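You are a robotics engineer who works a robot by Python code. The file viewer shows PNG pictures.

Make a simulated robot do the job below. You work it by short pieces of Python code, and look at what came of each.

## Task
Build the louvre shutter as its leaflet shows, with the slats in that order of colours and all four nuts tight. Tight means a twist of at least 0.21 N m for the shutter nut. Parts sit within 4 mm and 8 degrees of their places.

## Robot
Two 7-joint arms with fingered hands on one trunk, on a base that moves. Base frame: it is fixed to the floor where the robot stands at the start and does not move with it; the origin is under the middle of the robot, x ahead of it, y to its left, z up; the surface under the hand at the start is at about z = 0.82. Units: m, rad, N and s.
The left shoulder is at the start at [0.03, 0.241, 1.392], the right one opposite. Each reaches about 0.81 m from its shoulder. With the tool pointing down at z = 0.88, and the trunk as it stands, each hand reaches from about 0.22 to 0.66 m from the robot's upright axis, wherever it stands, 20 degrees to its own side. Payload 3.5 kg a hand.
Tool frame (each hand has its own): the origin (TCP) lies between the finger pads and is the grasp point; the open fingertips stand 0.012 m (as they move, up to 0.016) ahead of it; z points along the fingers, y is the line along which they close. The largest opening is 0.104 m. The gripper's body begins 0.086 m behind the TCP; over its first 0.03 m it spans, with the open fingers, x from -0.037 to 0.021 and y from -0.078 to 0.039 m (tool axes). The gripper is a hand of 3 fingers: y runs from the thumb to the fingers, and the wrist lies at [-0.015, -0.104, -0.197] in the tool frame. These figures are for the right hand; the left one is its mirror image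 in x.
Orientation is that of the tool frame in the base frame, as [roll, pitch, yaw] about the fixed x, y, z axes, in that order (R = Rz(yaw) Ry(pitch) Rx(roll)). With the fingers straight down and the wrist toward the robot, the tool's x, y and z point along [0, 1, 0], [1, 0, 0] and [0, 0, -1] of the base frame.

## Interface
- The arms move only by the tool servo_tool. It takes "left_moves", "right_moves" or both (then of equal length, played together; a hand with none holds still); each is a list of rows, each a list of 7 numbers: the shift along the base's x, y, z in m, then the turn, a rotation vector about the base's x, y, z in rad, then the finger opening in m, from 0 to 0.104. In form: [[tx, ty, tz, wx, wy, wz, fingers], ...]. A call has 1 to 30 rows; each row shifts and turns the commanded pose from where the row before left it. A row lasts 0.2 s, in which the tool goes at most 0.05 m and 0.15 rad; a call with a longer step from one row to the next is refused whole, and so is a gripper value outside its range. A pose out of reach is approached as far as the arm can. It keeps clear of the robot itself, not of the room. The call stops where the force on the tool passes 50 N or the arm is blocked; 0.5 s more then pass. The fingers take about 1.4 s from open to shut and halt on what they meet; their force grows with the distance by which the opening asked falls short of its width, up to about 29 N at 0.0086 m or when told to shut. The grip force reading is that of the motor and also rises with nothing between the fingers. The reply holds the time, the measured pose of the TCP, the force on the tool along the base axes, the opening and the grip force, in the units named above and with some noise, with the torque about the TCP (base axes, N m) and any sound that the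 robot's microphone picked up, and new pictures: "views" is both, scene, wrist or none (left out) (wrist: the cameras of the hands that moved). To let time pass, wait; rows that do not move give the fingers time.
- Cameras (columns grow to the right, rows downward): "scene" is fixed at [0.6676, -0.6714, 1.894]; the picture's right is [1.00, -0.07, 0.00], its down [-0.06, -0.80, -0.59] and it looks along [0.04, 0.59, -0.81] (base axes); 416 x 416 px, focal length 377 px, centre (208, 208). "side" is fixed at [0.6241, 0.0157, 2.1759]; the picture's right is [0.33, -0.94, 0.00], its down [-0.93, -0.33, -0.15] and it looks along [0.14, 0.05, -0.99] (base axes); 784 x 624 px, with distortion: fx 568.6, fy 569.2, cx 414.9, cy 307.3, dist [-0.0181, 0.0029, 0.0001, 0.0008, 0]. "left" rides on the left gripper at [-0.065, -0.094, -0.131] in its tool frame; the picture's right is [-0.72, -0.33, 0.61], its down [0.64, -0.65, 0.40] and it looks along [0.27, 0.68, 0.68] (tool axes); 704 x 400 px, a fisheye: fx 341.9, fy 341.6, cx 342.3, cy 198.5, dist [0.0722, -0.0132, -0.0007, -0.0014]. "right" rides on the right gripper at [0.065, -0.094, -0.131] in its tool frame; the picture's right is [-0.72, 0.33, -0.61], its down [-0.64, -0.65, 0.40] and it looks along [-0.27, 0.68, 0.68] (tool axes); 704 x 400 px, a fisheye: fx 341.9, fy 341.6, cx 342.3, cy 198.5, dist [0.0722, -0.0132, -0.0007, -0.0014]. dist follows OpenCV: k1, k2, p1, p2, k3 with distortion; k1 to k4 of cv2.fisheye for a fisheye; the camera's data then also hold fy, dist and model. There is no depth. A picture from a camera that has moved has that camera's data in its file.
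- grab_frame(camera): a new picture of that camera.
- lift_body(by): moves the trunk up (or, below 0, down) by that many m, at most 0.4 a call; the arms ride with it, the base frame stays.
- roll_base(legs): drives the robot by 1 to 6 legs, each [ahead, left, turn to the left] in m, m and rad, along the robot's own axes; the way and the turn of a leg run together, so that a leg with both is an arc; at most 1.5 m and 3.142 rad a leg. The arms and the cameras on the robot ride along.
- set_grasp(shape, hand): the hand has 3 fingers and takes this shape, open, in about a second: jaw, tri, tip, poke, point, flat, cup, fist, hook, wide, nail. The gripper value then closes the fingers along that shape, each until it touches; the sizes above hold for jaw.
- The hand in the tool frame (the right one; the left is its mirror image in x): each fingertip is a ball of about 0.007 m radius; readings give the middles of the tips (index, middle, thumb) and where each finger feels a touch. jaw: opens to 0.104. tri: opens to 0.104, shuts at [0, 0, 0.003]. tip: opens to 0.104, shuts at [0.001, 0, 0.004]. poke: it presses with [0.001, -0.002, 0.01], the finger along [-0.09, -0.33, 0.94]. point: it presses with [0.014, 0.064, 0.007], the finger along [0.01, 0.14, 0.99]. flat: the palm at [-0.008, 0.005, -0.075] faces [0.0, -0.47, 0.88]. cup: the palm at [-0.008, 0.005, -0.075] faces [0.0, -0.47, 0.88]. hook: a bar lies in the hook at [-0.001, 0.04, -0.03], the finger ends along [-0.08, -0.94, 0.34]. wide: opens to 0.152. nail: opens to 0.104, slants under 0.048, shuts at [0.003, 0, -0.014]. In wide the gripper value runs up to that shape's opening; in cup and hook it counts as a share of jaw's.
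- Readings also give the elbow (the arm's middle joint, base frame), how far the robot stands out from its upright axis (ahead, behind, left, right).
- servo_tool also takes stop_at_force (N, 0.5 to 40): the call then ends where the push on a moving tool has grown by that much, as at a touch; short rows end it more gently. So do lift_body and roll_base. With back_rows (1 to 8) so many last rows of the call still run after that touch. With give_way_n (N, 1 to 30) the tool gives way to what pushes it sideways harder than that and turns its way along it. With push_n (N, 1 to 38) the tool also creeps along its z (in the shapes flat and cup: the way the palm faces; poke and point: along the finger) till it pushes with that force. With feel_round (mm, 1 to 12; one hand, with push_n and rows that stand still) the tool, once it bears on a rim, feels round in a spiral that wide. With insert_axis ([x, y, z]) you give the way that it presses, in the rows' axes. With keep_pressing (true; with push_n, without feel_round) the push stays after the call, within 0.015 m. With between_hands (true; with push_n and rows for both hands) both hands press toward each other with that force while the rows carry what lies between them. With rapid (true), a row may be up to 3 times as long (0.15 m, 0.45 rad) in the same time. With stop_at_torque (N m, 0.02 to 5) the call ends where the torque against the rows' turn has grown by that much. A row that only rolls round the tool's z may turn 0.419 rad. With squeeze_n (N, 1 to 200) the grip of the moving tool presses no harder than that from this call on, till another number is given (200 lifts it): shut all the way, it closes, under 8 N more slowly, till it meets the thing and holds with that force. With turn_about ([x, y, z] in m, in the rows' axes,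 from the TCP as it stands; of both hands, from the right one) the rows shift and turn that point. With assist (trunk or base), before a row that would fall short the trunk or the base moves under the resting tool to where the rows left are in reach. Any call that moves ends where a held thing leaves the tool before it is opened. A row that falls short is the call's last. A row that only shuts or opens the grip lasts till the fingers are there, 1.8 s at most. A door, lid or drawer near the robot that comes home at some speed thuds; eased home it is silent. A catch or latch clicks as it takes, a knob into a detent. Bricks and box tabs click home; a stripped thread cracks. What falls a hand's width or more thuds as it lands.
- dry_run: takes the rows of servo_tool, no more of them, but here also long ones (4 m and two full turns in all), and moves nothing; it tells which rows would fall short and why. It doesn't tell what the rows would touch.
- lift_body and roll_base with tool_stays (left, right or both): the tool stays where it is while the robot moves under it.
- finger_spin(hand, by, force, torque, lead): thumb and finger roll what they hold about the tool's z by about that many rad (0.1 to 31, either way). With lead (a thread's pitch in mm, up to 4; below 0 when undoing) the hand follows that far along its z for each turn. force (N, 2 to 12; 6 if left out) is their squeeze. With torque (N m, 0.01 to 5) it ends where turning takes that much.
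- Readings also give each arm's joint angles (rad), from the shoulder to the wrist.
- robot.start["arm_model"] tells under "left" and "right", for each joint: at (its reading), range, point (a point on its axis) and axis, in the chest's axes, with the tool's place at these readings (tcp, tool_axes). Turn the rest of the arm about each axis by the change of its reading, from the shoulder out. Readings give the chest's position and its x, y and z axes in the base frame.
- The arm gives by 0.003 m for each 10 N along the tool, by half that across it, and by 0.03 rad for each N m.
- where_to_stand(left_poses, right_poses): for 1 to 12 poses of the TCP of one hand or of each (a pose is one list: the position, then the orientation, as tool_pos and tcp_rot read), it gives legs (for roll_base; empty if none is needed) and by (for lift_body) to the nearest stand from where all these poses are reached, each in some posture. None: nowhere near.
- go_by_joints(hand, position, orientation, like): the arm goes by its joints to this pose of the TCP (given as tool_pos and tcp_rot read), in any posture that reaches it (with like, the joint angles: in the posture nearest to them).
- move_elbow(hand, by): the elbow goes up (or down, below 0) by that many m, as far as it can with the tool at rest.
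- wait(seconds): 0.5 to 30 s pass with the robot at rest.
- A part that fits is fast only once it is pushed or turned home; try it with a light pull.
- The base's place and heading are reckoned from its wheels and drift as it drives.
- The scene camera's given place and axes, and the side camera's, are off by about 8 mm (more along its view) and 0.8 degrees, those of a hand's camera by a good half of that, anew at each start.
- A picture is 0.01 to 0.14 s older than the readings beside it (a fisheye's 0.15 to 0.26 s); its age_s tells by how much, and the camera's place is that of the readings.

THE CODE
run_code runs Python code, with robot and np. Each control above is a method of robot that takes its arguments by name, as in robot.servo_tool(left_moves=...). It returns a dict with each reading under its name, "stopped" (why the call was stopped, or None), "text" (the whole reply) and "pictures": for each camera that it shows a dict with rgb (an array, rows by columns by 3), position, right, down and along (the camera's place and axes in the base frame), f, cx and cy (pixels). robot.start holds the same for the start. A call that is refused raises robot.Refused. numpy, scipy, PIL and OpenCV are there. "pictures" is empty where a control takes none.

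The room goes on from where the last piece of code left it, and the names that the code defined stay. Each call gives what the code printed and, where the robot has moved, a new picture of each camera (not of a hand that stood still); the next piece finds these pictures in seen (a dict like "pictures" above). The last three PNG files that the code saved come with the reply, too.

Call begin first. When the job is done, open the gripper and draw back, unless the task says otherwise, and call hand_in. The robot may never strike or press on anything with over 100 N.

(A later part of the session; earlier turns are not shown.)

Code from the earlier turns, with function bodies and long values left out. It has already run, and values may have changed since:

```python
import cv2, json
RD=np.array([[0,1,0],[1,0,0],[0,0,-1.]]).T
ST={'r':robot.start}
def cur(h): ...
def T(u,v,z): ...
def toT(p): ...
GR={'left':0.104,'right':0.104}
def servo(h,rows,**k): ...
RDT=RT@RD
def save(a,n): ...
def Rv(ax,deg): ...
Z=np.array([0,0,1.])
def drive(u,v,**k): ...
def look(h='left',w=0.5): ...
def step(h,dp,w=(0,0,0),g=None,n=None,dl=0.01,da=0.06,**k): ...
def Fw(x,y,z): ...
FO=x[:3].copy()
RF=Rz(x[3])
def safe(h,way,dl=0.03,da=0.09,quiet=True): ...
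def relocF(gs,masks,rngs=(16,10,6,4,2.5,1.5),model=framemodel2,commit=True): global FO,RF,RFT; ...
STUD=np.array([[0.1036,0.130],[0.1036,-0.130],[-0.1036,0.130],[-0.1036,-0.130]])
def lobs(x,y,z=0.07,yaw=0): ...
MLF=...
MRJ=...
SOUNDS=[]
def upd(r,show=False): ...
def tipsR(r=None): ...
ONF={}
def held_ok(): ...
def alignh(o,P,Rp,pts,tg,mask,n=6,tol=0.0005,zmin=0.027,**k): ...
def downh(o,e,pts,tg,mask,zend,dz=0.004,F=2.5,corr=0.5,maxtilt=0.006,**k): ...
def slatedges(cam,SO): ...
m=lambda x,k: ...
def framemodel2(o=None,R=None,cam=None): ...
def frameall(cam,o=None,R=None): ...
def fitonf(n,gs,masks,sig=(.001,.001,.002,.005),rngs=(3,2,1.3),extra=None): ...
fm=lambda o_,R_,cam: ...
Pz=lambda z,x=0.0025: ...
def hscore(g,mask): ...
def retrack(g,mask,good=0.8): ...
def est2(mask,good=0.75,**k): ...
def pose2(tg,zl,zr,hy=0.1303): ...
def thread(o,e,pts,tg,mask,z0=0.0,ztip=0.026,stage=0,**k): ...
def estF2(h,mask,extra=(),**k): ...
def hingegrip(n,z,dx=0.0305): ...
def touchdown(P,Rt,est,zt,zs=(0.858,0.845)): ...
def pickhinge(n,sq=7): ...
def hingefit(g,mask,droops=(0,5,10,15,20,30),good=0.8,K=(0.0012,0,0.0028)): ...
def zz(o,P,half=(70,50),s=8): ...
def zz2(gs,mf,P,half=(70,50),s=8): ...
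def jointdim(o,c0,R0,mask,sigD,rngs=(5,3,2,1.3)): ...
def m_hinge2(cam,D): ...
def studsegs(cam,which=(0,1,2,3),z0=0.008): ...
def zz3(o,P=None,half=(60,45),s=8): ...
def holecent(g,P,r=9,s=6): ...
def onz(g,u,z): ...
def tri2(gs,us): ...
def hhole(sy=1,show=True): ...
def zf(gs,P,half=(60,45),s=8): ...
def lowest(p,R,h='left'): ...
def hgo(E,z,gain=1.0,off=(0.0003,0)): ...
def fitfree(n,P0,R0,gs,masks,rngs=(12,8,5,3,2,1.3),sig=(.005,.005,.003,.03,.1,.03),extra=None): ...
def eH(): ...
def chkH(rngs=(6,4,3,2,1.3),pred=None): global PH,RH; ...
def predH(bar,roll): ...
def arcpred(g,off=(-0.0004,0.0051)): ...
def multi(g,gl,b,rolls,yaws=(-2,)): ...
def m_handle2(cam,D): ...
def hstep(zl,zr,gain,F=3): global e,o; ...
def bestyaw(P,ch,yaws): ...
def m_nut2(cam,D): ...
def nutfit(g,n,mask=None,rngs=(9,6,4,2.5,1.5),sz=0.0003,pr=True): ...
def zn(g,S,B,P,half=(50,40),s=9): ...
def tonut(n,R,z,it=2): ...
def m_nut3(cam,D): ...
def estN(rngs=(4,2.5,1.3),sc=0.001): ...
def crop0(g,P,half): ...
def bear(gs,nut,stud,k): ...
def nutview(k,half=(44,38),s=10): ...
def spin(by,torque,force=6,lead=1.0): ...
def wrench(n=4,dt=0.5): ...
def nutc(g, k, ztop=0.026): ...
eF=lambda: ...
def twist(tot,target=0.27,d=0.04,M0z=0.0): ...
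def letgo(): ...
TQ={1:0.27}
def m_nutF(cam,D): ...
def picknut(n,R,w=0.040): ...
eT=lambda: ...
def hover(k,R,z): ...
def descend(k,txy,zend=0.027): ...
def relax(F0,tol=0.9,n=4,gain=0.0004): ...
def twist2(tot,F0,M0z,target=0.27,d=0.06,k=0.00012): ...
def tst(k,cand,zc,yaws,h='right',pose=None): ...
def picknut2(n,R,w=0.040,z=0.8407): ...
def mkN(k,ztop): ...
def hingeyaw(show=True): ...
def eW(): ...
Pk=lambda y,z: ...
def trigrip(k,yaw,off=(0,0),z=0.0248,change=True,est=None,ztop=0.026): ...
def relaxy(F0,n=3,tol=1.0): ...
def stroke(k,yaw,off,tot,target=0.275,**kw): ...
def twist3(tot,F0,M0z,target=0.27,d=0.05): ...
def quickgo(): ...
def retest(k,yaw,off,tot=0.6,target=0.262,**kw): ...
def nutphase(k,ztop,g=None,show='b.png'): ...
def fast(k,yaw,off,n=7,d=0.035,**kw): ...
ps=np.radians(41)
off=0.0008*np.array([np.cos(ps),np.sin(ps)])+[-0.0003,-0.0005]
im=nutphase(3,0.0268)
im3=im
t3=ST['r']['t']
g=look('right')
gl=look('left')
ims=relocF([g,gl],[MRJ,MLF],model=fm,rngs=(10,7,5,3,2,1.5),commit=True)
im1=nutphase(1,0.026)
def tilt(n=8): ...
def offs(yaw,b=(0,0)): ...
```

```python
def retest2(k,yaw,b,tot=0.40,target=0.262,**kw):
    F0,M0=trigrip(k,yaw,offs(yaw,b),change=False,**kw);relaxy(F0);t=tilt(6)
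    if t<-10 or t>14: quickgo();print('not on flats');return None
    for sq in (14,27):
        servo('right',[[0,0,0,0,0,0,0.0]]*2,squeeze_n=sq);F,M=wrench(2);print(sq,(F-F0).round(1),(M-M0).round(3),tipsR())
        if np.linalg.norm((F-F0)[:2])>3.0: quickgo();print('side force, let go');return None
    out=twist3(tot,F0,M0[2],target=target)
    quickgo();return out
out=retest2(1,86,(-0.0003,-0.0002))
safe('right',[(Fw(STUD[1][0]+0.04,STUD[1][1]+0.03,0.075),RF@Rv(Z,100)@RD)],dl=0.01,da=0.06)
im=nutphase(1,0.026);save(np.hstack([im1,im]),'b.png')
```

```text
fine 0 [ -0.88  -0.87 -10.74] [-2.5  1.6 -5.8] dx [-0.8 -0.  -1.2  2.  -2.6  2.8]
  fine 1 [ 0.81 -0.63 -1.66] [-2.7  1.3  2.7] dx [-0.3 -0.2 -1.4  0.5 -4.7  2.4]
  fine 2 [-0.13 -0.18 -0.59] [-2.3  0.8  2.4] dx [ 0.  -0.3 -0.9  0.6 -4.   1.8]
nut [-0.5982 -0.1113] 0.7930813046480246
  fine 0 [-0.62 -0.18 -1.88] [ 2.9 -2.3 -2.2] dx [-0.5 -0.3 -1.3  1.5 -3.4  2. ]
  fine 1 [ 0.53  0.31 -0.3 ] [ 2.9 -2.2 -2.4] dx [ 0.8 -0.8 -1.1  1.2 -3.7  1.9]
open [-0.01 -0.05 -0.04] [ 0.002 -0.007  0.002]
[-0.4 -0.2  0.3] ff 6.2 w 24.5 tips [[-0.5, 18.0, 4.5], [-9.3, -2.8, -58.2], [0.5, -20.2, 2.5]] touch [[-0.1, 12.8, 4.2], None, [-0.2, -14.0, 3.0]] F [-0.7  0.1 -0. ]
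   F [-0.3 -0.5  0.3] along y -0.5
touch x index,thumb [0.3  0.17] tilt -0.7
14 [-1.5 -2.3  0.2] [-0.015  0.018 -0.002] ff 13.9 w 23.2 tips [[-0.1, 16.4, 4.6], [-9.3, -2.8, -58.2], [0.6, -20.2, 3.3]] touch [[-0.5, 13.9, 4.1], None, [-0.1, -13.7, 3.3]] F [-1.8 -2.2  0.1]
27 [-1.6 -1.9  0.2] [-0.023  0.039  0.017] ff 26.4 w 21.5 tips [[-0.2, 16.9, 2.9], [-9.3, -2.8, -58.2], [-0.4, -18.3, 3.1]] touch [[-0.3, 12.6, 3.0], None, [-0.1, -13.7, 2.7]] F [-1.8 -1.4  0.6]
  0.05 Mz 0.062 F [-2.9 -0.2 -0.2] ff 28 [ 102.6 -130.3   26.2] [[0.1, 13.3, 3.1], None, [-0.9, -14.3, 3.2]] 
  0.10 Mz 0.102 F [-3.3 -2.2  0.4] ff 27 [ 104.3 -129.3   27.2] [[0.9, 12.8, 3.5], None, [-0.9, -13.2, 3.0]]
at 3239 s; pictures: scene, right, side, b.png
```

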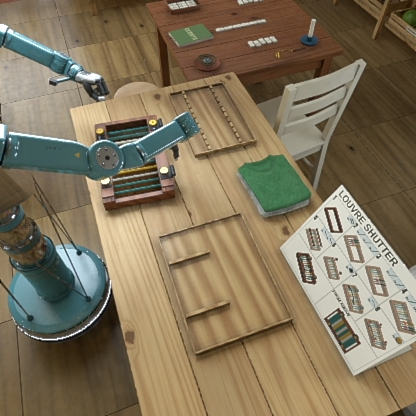

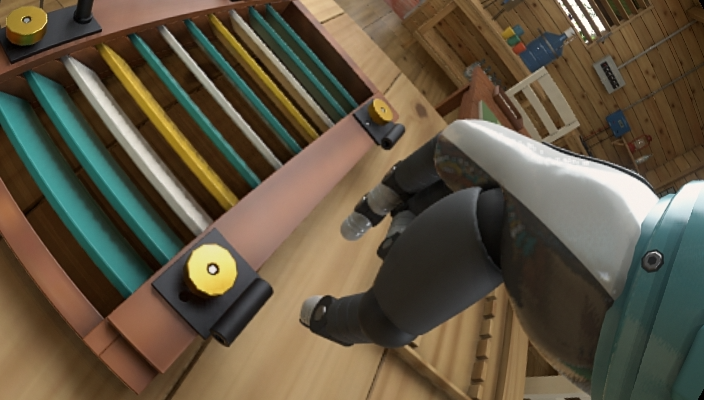

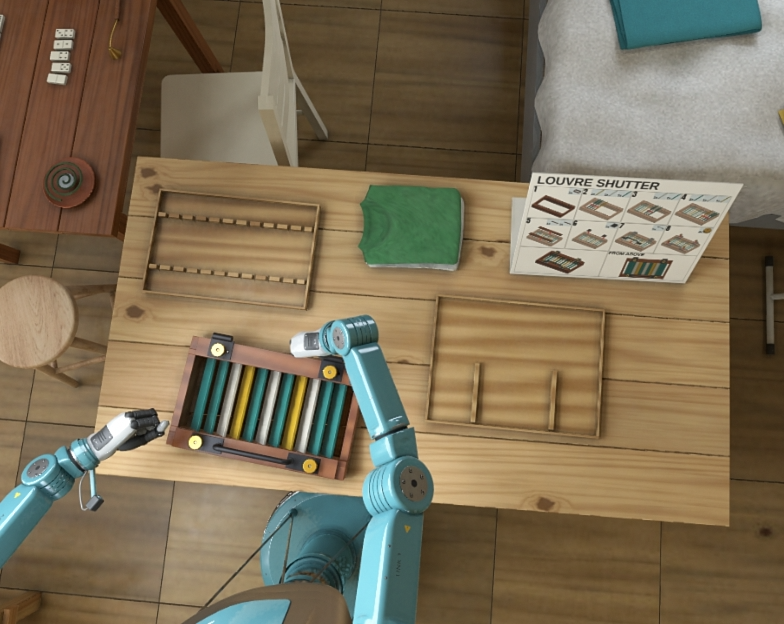

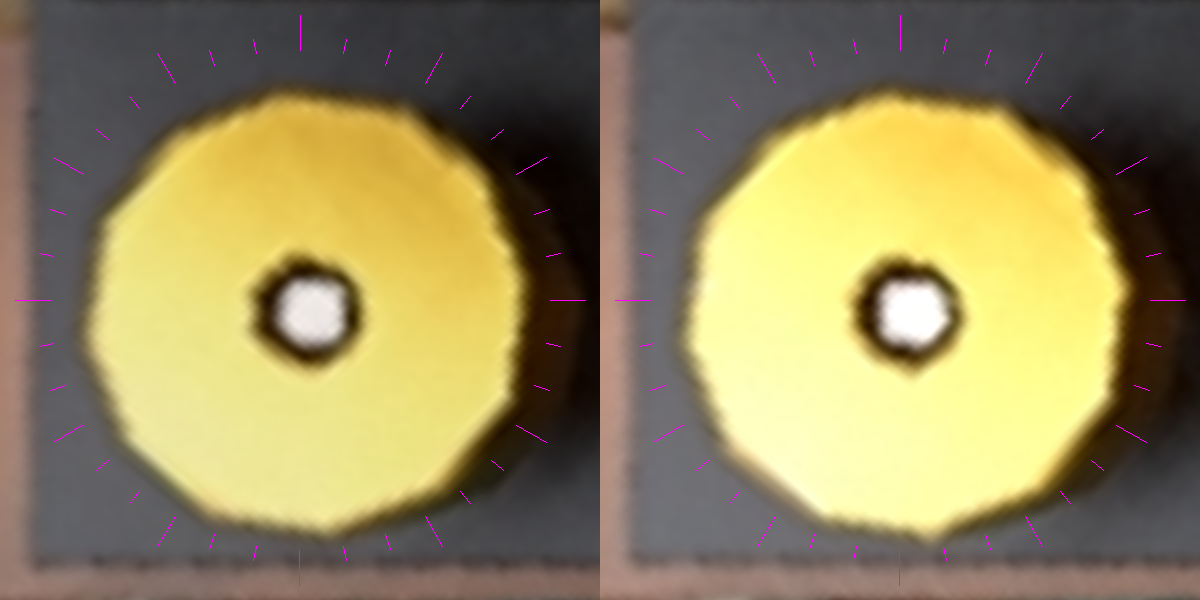

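```python
def twist3(tot,F0,M0z,target=0.27,d=0.05):
    a=0;out=[];F=wrench(1)[0]-F0
    while a<tot-1e-6:
        y=RF.T@cur('right')[1][:,1];f=F@y;c=RF@(y*np.clip(f*0.0002,-0.0005,0.0005))*(abs(f)>1.2)
        r=servo('right',[list(c/2)+[0,0,-d/2,0.0]]*2,stop_at_torque=0.15);a+=d
        F,M=wrench(2);F=F-F0;tc=ST['r'].get('right_touch');out.append(M[2]-M0z)
        print('  %.2f Mz %.3f F %s ff %.0f'%(a,out[-1],F.round(1),ST['r']['right_finger_force']),(RF.T@(cur('right')[0]-FO)*1000).round(1),None if not tc else [None if t is None else (np.array(t)*1000).round(1).tolist() for t in tc],r['stopped'] or '')
        if (len(out)>1 and (out[-1]+out[-2])/2>=target) or out[-1]>target+0.03 or np.linalg.norm(F[:2])>4.4 or abs(F[2])>8 or not tc or out[-1]<max(out)-0.06: break
    return out
out=retest2(1,88,(-0.0013,-0.0012))
safe('right',[(Fw(STUD[1][0]+0.04,STUD[1][1]+0.03,0.075),RF@Rv(Z,100)@RD)],dl=0.01,da=0.06)
im=nutphase(1,0.026);save(np.hstack([im1,im]),'b.png')
```

```text
fine 0 [ 0.1  -2.17 -8.04] [-1.2  7.1 -3.1] dx [-0.3 -0.8 -1.   2.9 -4.6  1.8]
  fine 1 [-0.06 -0.45 -1.24] [-3.9 -1.9 -3.4] dx [ 0.3 -0.4 -1.8  1.1 -2.8  1.6]
  fine 2 [ 0.14  0.54 -1.29] [-3.8 -1.8  5. ] dx [-0.3 -0.9 -0.8  2.  -2.5  2.3]
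  fine 3 [ 0.69 -0.54  0.15] [ 7.9  4.  -4.1] dx [-0.4 -0.3 -0.8  2.1 -3.3  3.5]
nut [-0.5666 -0.2052] 0.7930813046480246
  fine 0 [ 1.04  0.65 -1.17] [ 0.1 -1.2  1.7] dx [ 0.3  0.1 -1.6  2.4 -1.7  2.6]
  fine 1 [-0.22 -0.1  -1.23] [-0.1 -1.4  1.3] dx [ 0.  -0.4 -0.9  1.1 -0.8  2.2]
  fine 2 [-0.2  -0.09 -0.23] [ 0.1 -1.5  1.7] dx [-0.9  0.1 -1.   2.4 -1.4  2.3]
open [0.09 0.04 0.12] [-0.004 -0.003  0.002]
[ 0.2 -0.1  0. ] ff 6.0 w 27.0 tips [[0.6, 19.5, 2.7], [-7.8, -3.1, -58.7], [-0.2, -19.7, 3.0]] touch [[-0.4, 14.4, 3.2], None, [0.3, -14.7, 2.6]] F [ 0.4 -0.2  0.1]
   F [-0.  -0.4 -0.1] along y -0.4
touch x index,thumb [-0.12  0.28] tilt 2.1
14 [ 0.8 -0.6 -0.3] [ 0.009  0.003 -0.027] ff 13.7 w 26.5 tips [[0.7, 17.7, 3.4], [-7.8, -2.3, -58.6], [1.6, -19.0, 1.5]] touch [[1.4, 14.5, 2.5], None, [1.1, -14.8, 2.2]] F [ 0.7 -1.3 -0.2]
27 [ 1.4 -1.  -0.2] [ 0.048 -0.012 -0.057] ff 27.3 w 23.1 tips [[1.0, 18.0, 3.9], [-7.8, -2.3, -58.6], [1.0, -19.2, 1.7]] touch [[0.4, 13.8, 4.1], None, [1.4, -13.9, 2.4]] F [ 1.7 -1.2  0.4]
  0.05 Mz 0.037 F [ 0.3 -0.3 -0.1] ff 27 [ 104.9 -130.7   27.5] [[1.7, 13.8, 5.0], None, [1.1, -13.6, 2.1]] 
  0.10 Mz 0.102 F [-1.7 -0.1  0.1] ff 27 [ 105.2 -130.7   27.6] [[2.4, 14.2, 3.7], None, [0.8, -14.5, 2.4]] 
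  0.15 Mz 0.212 F [-0.7 -0.2 -0.3] ff 28 [ 104.9 -130.8   27.6] [[2.5, 14.5, 4.0], None, [0.9, -13.0, 1.9]] 
  0.20 Mz 0.257 F [ 0.4 -0.2 -0.1] ff 27 [ 105.3 -130.8   27.6] [[2.1, 13.9, 4.0], None, [0.6, -14.3, 1.9]] 
  0.25 Mz 0.302 F [ 2.5 -0.7 -0.1] ff 27 [ 104.9 -130.9   27.7] [[2.5, 14.4, 3.3], None, [2.1, -14.3, 3.1]]
at 3279 s; pictures: scene, side, b.png
```

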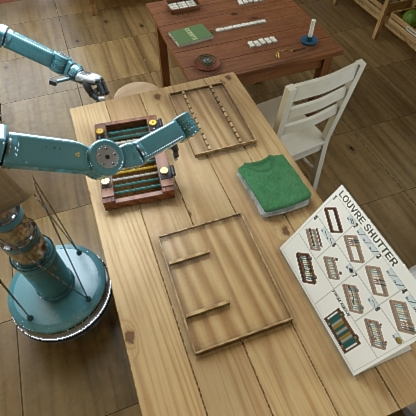

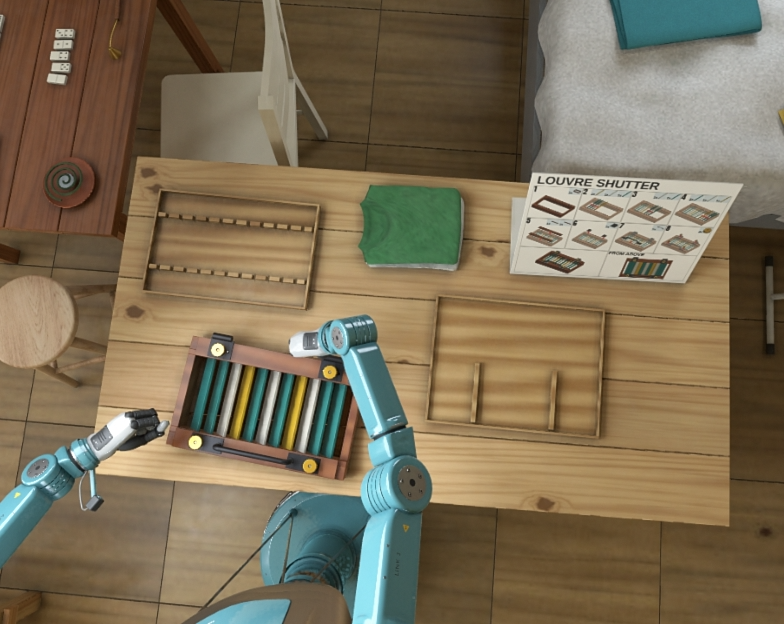

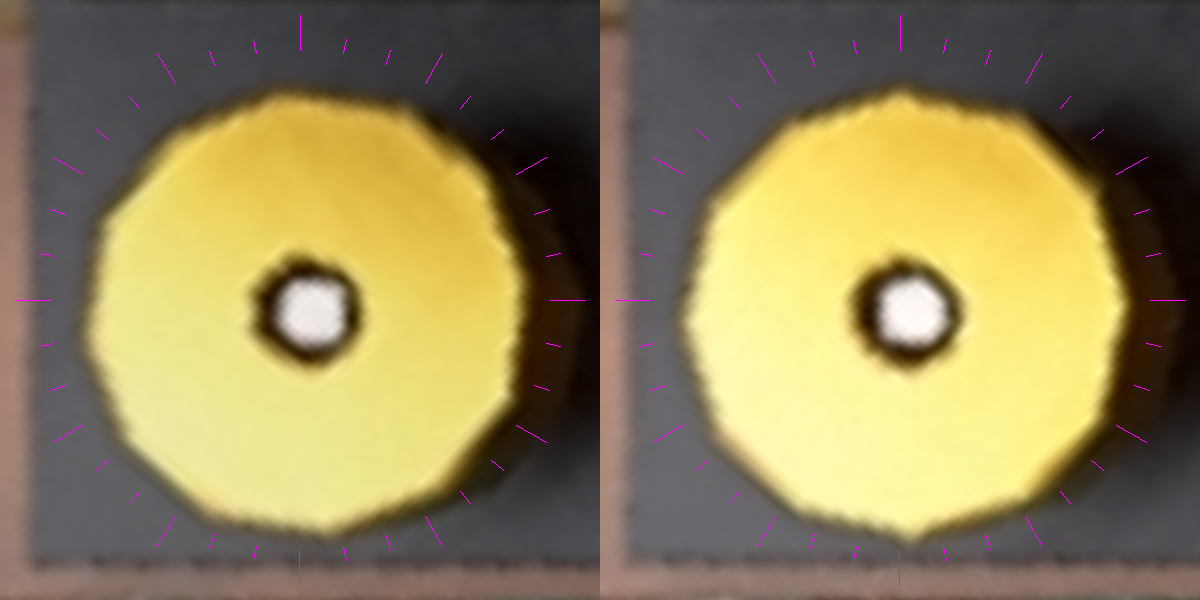

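```python
TQ[1]=0.30
keep=dict(ONF)
def meas(names):
    g=look('right');gl=look('left');ims=relocF([g,gl],[MRJ,MLF],model=fm,rngs=(8,5,3,2,1.5),commit=True)
    for n in names:
        fitonf(n,[g,gl],[MRJ,MLF],sig=(.002,.002,.002,.03),rngs=(4,3,2,1.3));ONF.clear();ONF.update(keep)
    return ims
safe('left',[lobs(-0.05,0.30,0.11)],dl=0.02)
ims=meas(['S1','H2'])
safe('right',[(Fw(-0.02,-0.17,0.09),RF@Rv(Z,45)@RD),(Fw(STUD[3][0]+0.03,STUD[3][1]-0.04,0.065),RF@Rv(Z,30)@RD)],dl=0.015,da=0.07)
ims=meas(['S2','HA','H1']);save(np.vstack(ims),'a.png')
im=nutphase(3,0.0268);save(np.hstack([im3,im]),'b.png');print(ST['r']['t']-t3)
```

```text
Traceback (most recent call last):
  File "code328", line 8, in <module>
    safe('left',[lobs(-0.05,0.30,0.11)],dl=0.02)
    ~~~~^^^^^^^^^^^^^^^^^^^^^^^^^^^^^^^^^^^^^^^^
  File "code46", line 11, in safe
    if 'every row' not in t: raise RuntimeError(t)
                             ^^^^^^^^^^^^^^^^^^^^^
RuntimeError: left hand would fall short: row 4 (row 4: the arm is stretched; short by 0.003 m and 0.0 rad; another posture of the arm reaches the last pose; with assist the robot looks for a place from which the rows are in reach)
left fingertips at the last pose, as now bent (base frame): [[0.365, 0.643, 1.022], [0.371, 0.657, 1.016], [0.392, 0.606, 1.009]]
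at 3279 s; pictures: scene, side
```

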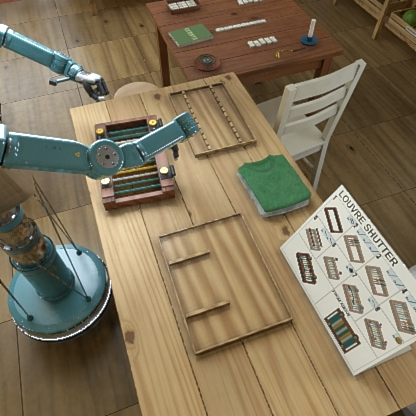

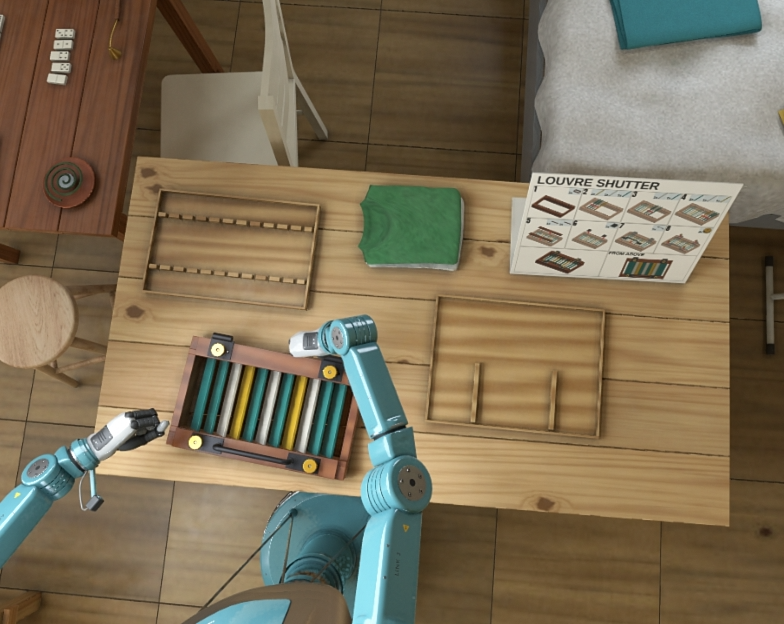

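```python
safe('left',[lobs(-0.07,0.25,0.12)],dl=0.02)
ims=meas(['S1','H2'])
safe('right',[(Fw(-0.02,-0.17,0.09),RF@Rv(Z,45)@RD),(Fw(STUD[3][0]+0.03,STUD[3][1]-0.04,0.065),RF@Rv(Z,30)@RD)],dl=0.015,da=0.07)
ims=meas(['S2','HA','H1']);save(np.vstack(ims),'a.png')
im=nutphase(3,0.0268);save(np.hstack([im3,im]),'b.png');print(ST['r']['t']-t3)
```

```text
efit n 3264 med px 0.34 inl 0.73
[-0.09 -0.19 -0.02] -0.022 [[-0.8 -0.  -0.5  0.2 -6.3  0.3]
 [ 0.9  0.   0.5 -2.8  5.6  2. ]]
efit n 4253 med px 0.32 inl 0.75
  on frame S1 [104.27  -0.79  -0.54] yaw,roll,pitch [ 0.1   0.04 -0.04] [-0.2  0.2 -0.5 -1.3 -4.2  1.6  1.1  0.1  0.4 -3.6  6.9  1.3]
efit n 4224 med px 0.34 inl 0.73
  on frame H2 [ 103.99 -130.72    7.89] yaw,roll,pitch [-0.7  -0.9   1.47] [-0.8 -0.1 -0.7  0.5 -5.5  0.2  0.8  0.1  0.6 -2.9  6.1  1.9]
efit n 2927 med px 0.32 inl 0.75
[-0.98  0.65  0.11] -0.095 [[ 0.2 -0.4  0.2 -0.4  1.9 -0.4]
 [-0.2  0.4 -0.2 -2.7  5.4 -0.1]]
efit n 3754 med px 0.31 inl 0.77
  on frame S2 [-104.26    0.72    1.97] yaw,roll,pitch [-0.01 -0.43  1.1 ] [ 0.1 -0.4  0.3 -1.1  1.6  0.4 -0.4  0.5 -0.3 -3.4  5.3  0.4]
efit n 3788 med px 0.29 inl 0.77
  on frame HA [-102.91    0.99    9.32] yaw,roll,pitch [-0.21 -0.27  0.14] [ 0.1 -0.5  0.1 -0.2  1.3 -0.4 -0.3  0.4 -0.4 -3.   4.7 -0.2]
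efit n 3769 med px 0.30 inl 0.76
  on frame H1 [105.64 128.77   6.45] yaw,roll,pitch [-0.48 -0.06  2.13] [ 0.2 -0.4  0.2 -0.5  2.  -0.6 -0.2  0.5 -0.  -2.5  5.7 -0.2]
111.29999999999973
at 3288 s; pictures: scene, right, left, side, a.png, b.png
```

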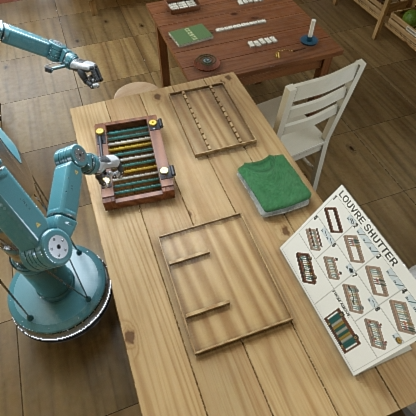

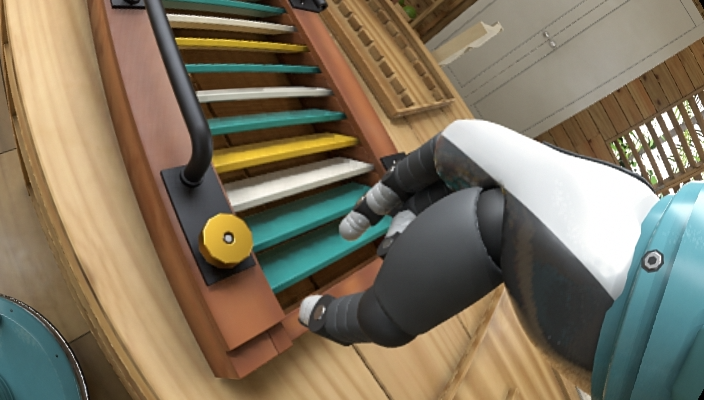

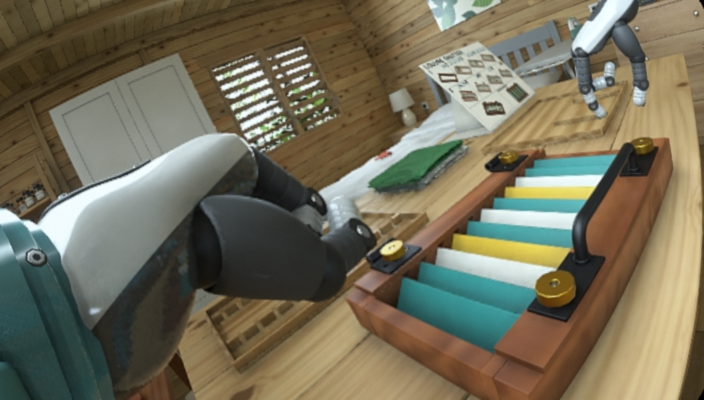

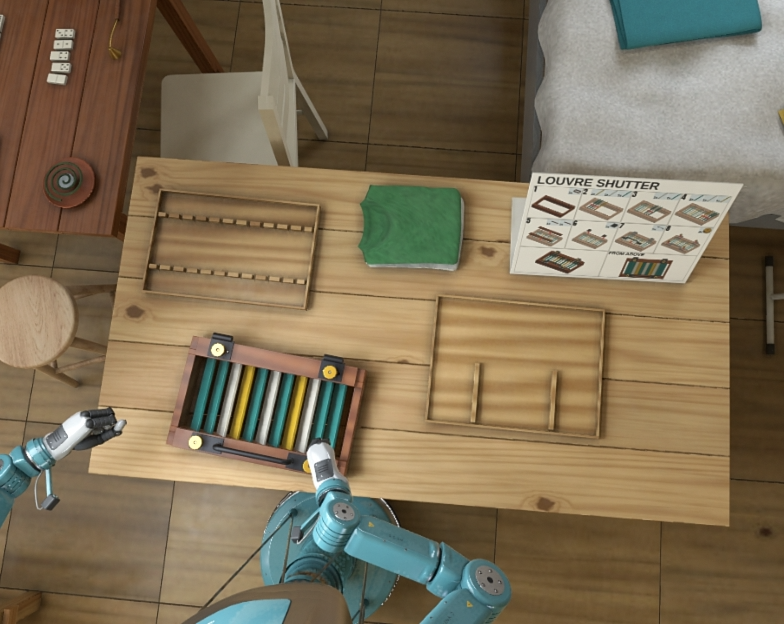

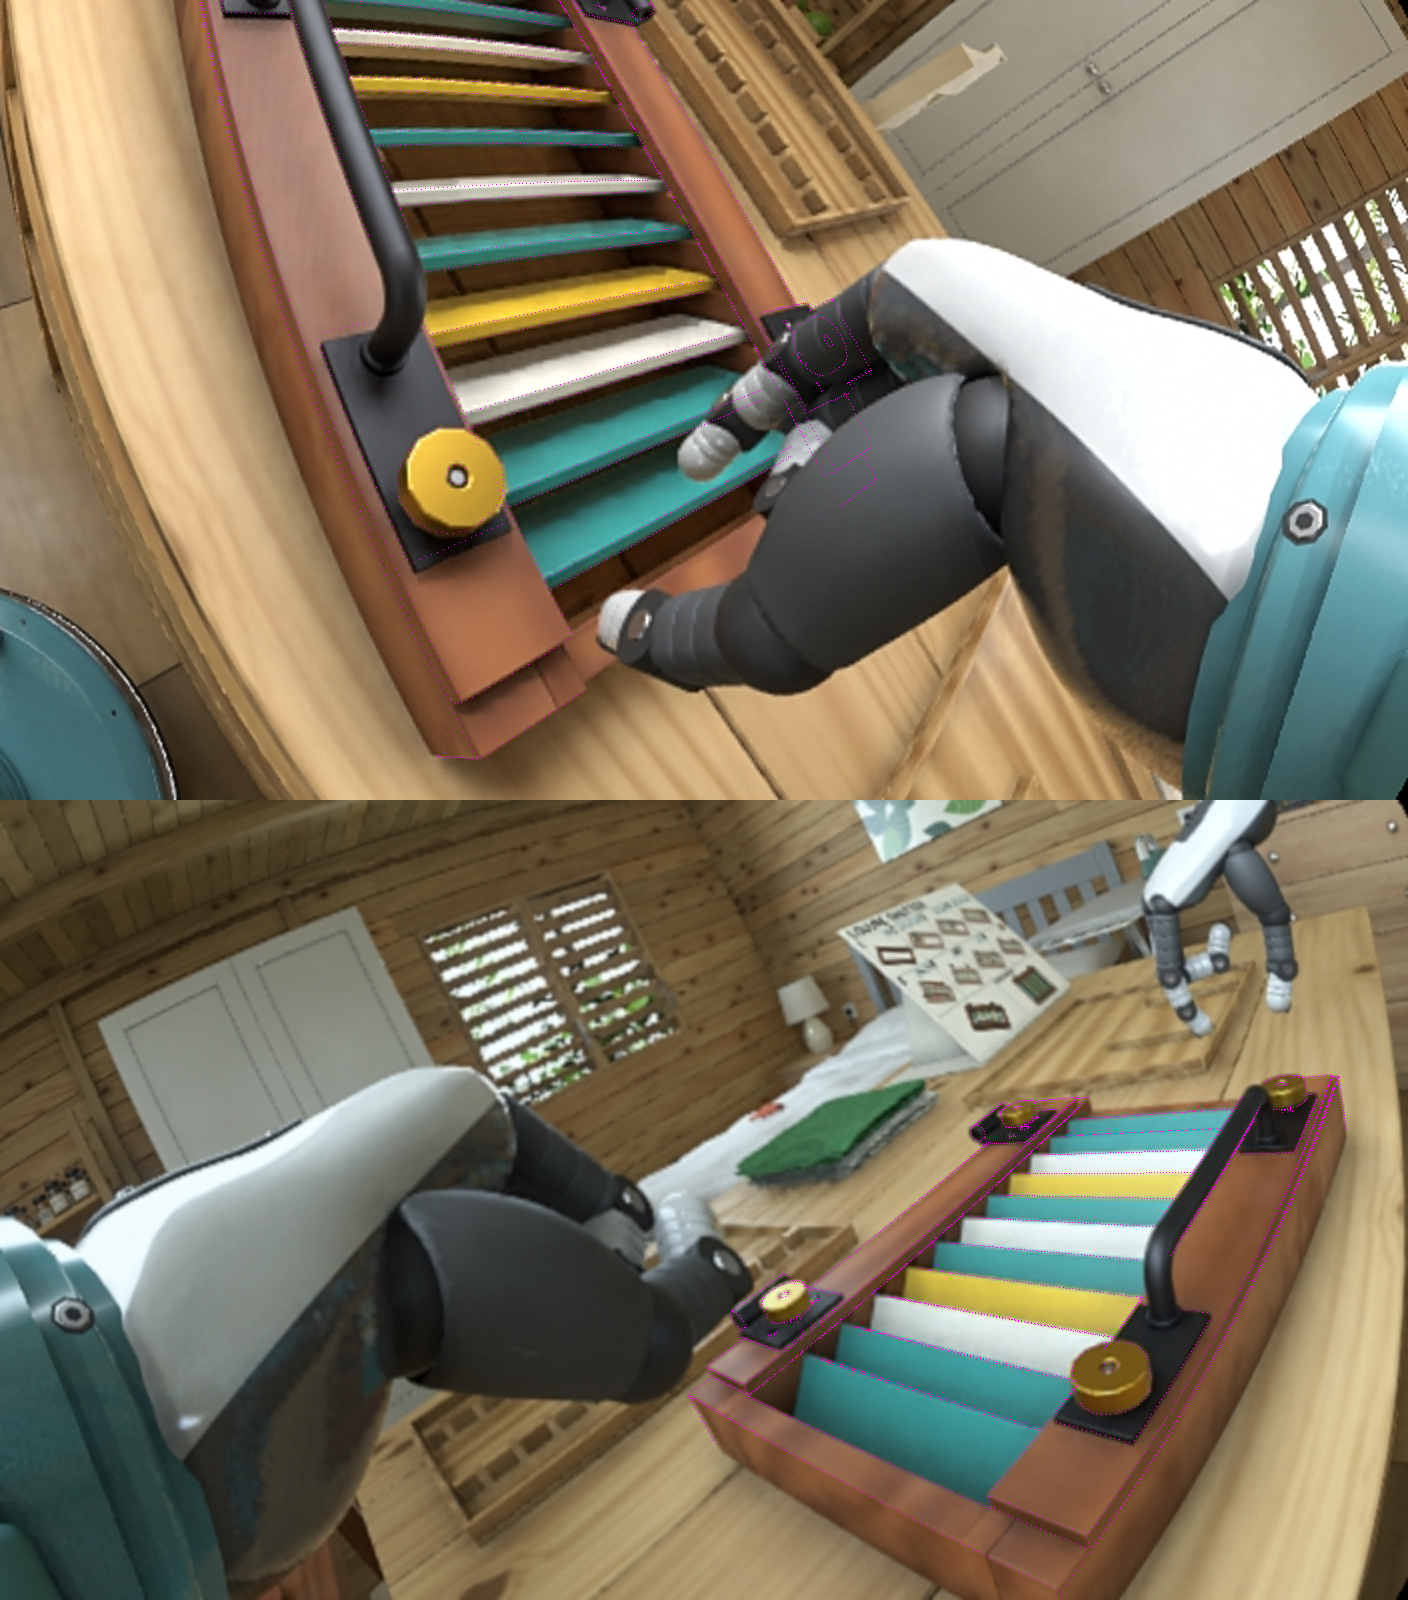

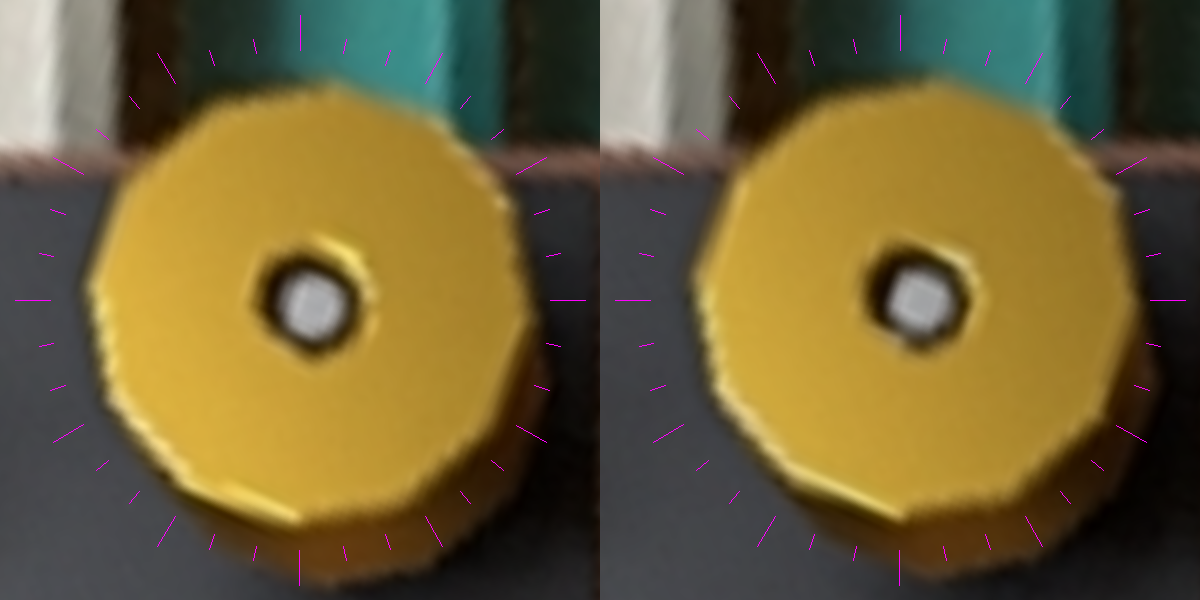

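```python
safe('right',[(Fw(-0.04,-0.19,0.12),RF@Rv(Z,15)@RD),(T(0.57,-0.20,0.99),Rv(Z,-25)@RDT),(T(0.60,-0.36,0.97),Rv(Z,-50)@RDT)],dl=0.02,da=0.07)
g=look('right');save(cv2.resize(g['rgb'],None,fx=2,fy=2,interpolation=cv2.INTER_CUBIC),'a.png')
s=robot.grab_frame(camera='side')['pictures']['side']['rgb']
save(np.hstack([cv2.resize(s[320:500,160:380],None,fx=4,fy=4,interpolation=cv2.INTER_CUBIC),cv2.resize(s[235:295,608:688],(880,720),interpolation=cv2.INTER_CUBIC)]),'b.png')
```

```text
move right err 0.0045 0.005 right T [ 0.5716 -0.204   0.9886] rpy [3.139 0.001 1.392] F [-0.5 -0.1  0. ] w 0.0409 ff 0.2 q [-0.157, 0.906, 0.044, 2.103, 0.319, -1.466, 1.141]
move right err 0.0057 0.009 right T [ 0.597  -0.3552  0.9704] rpy [-3.137  0.006  0.956] F [-1.  -0.   0.9] w 0.0409 ff 0.1 q [-0.18, 0.918, 0.262, 1.728, 0.346, -1.407, 1.201]
at 3294 s; pictures: scene, right, side, a.png, b.png
```

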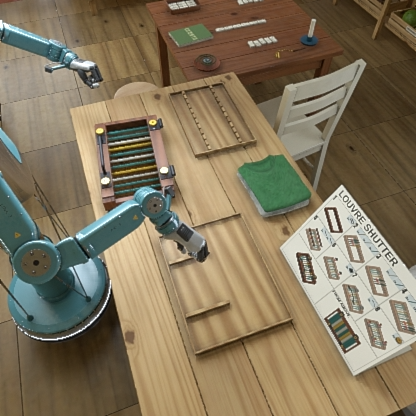

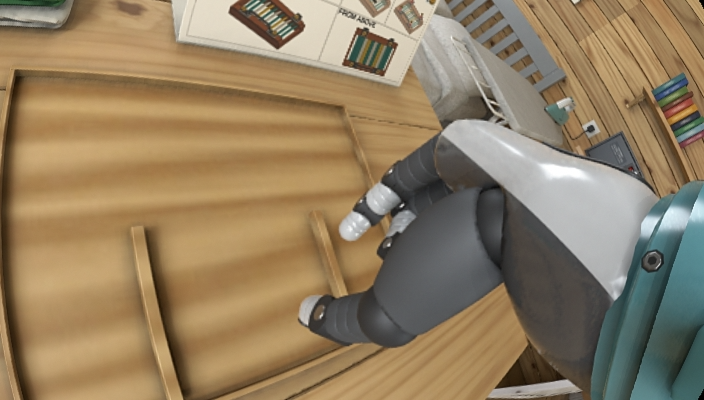

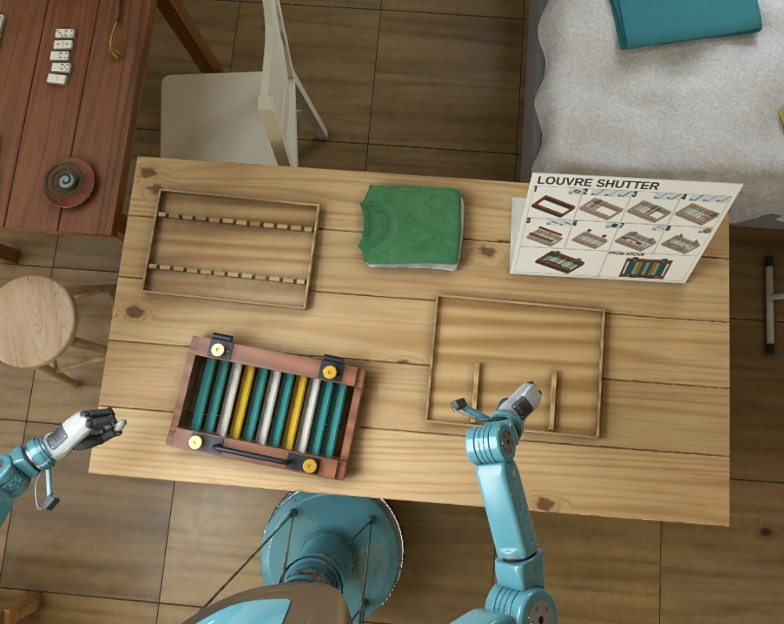

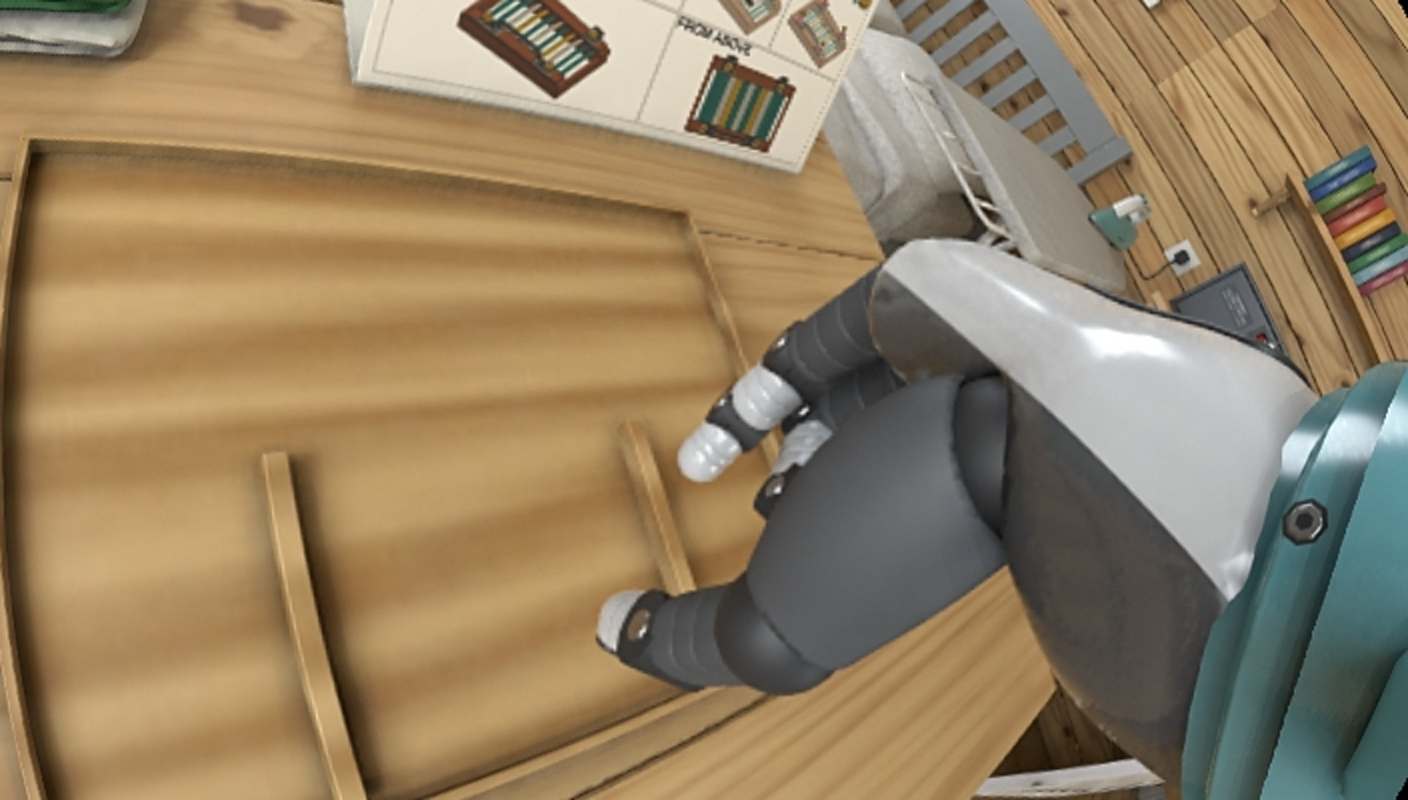

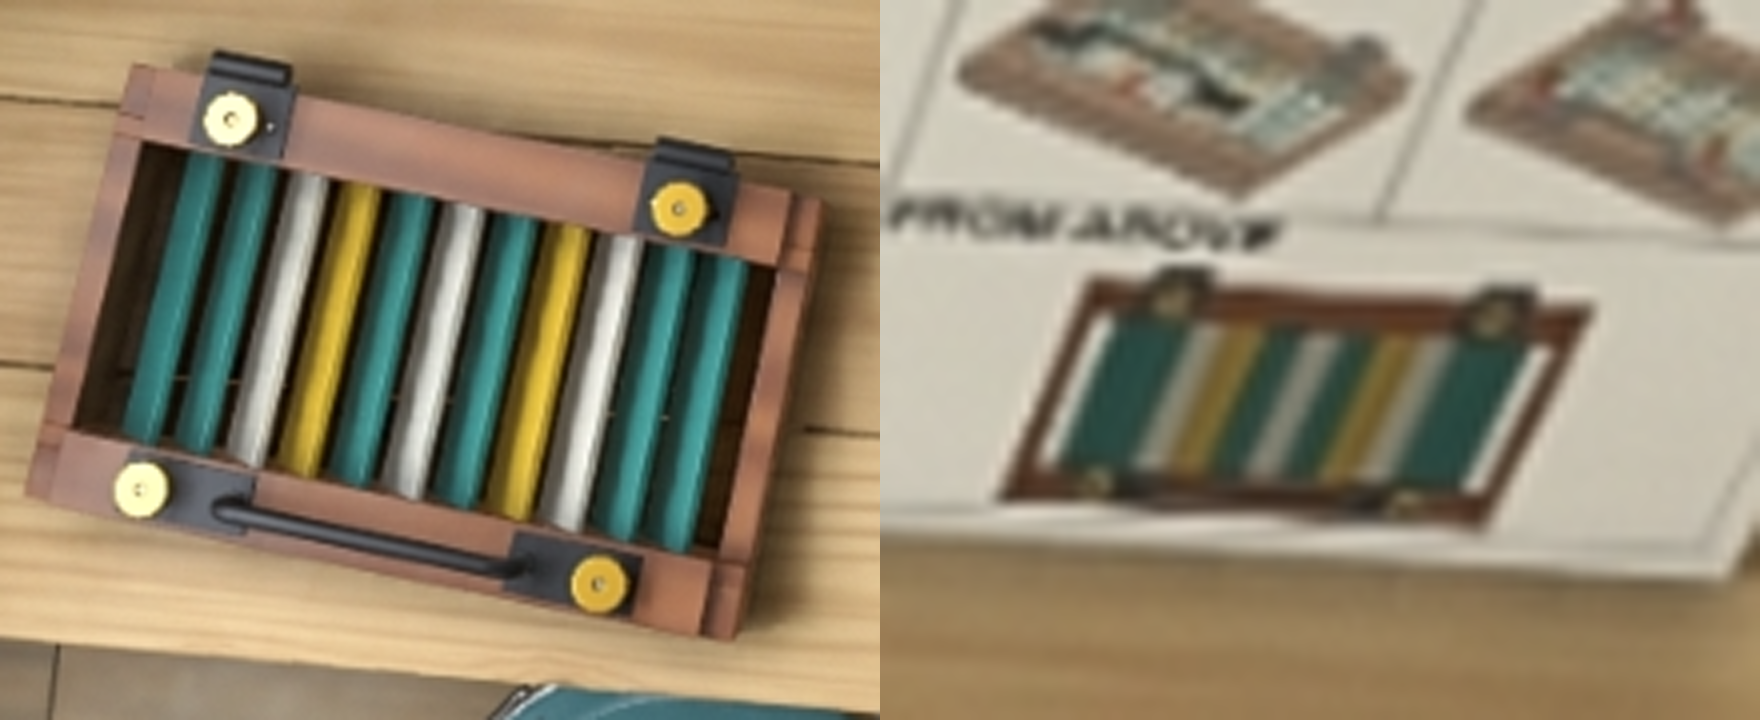

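```python
safe('right',[(T(0.56,-0.30,1.02),Rv(Z,-15)@RDT)],dl=0.02,da=0.07)
safe('left',[lobs(-0.11,0.25,0.21)],dl=0.02)
for h in ('left','right'):
    upd(robot.set_grasp(shape='jaw',hand=h));servo(h,[[0,0,0,0,0,0,0.104]]*3);GR[h]=0.104
drive(-0.02,0.08);r=upd(robot.wait(seconds=5))
print(toT(cur('left')[0]),toT(cur('right')[0]),r['left_gripper_width'],r['right_gripper_width'],r['left_mean force'],r['right_mean force'],SOUNDS,TQ)
```

```text
base [-0.0235  0.0758 18.6899]
[0.3847 0.4213 1.078 ] [ 0.4737 -0.3335  1.018 ] 0.104 0.0995 [0.05, -0.03, 0.04] [-0.12, 0.03, -0.05] [] {1: 0.3, 3: 0.3, 2: 0.281, 0: 0.27}
at 3308 s; pictures: scene, right, left, side
```

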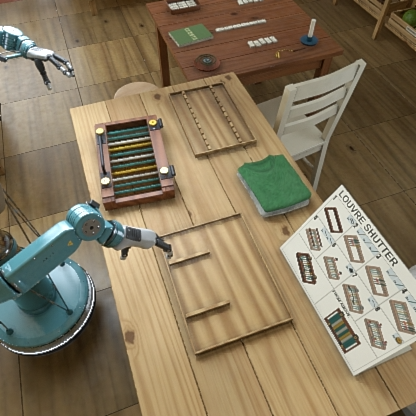

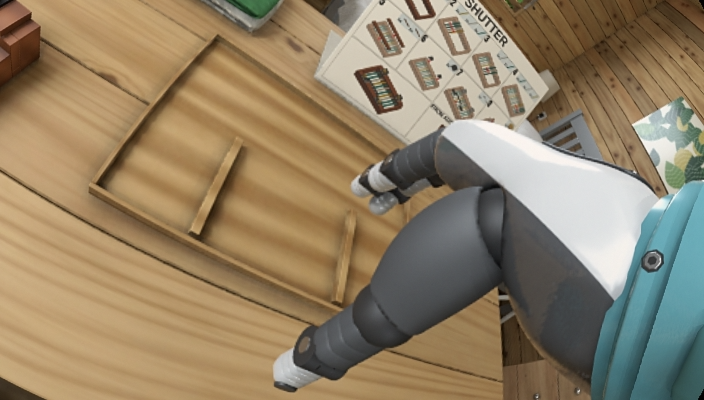

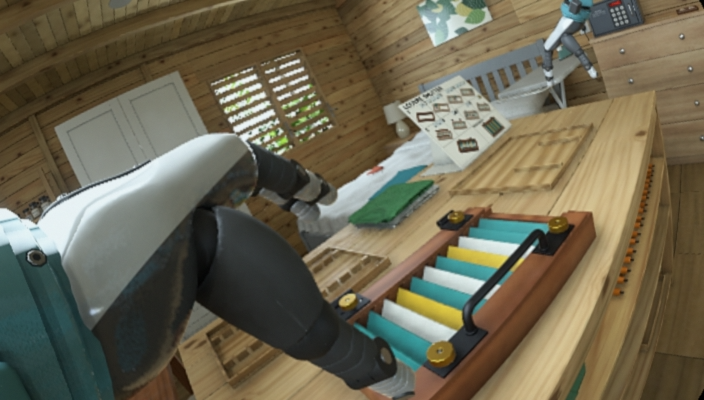

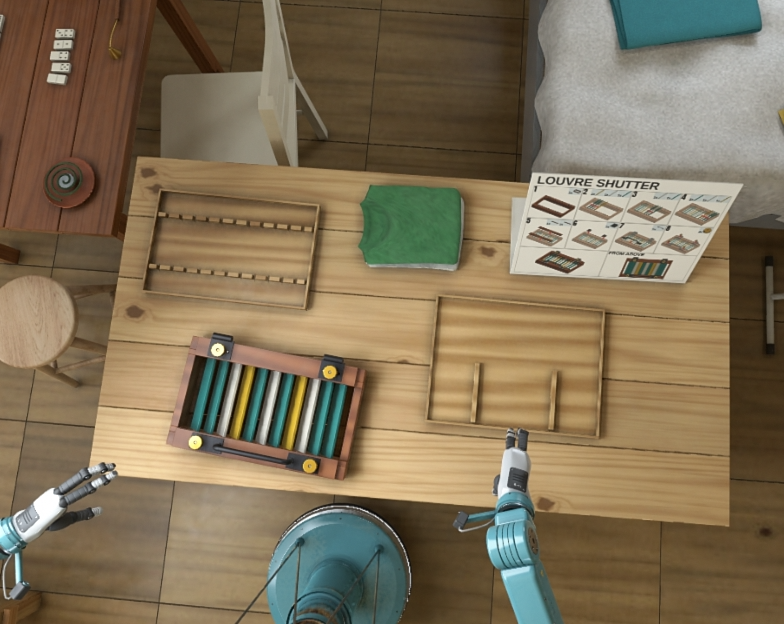

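Request:
hand_in()

```text
Handed in.
```

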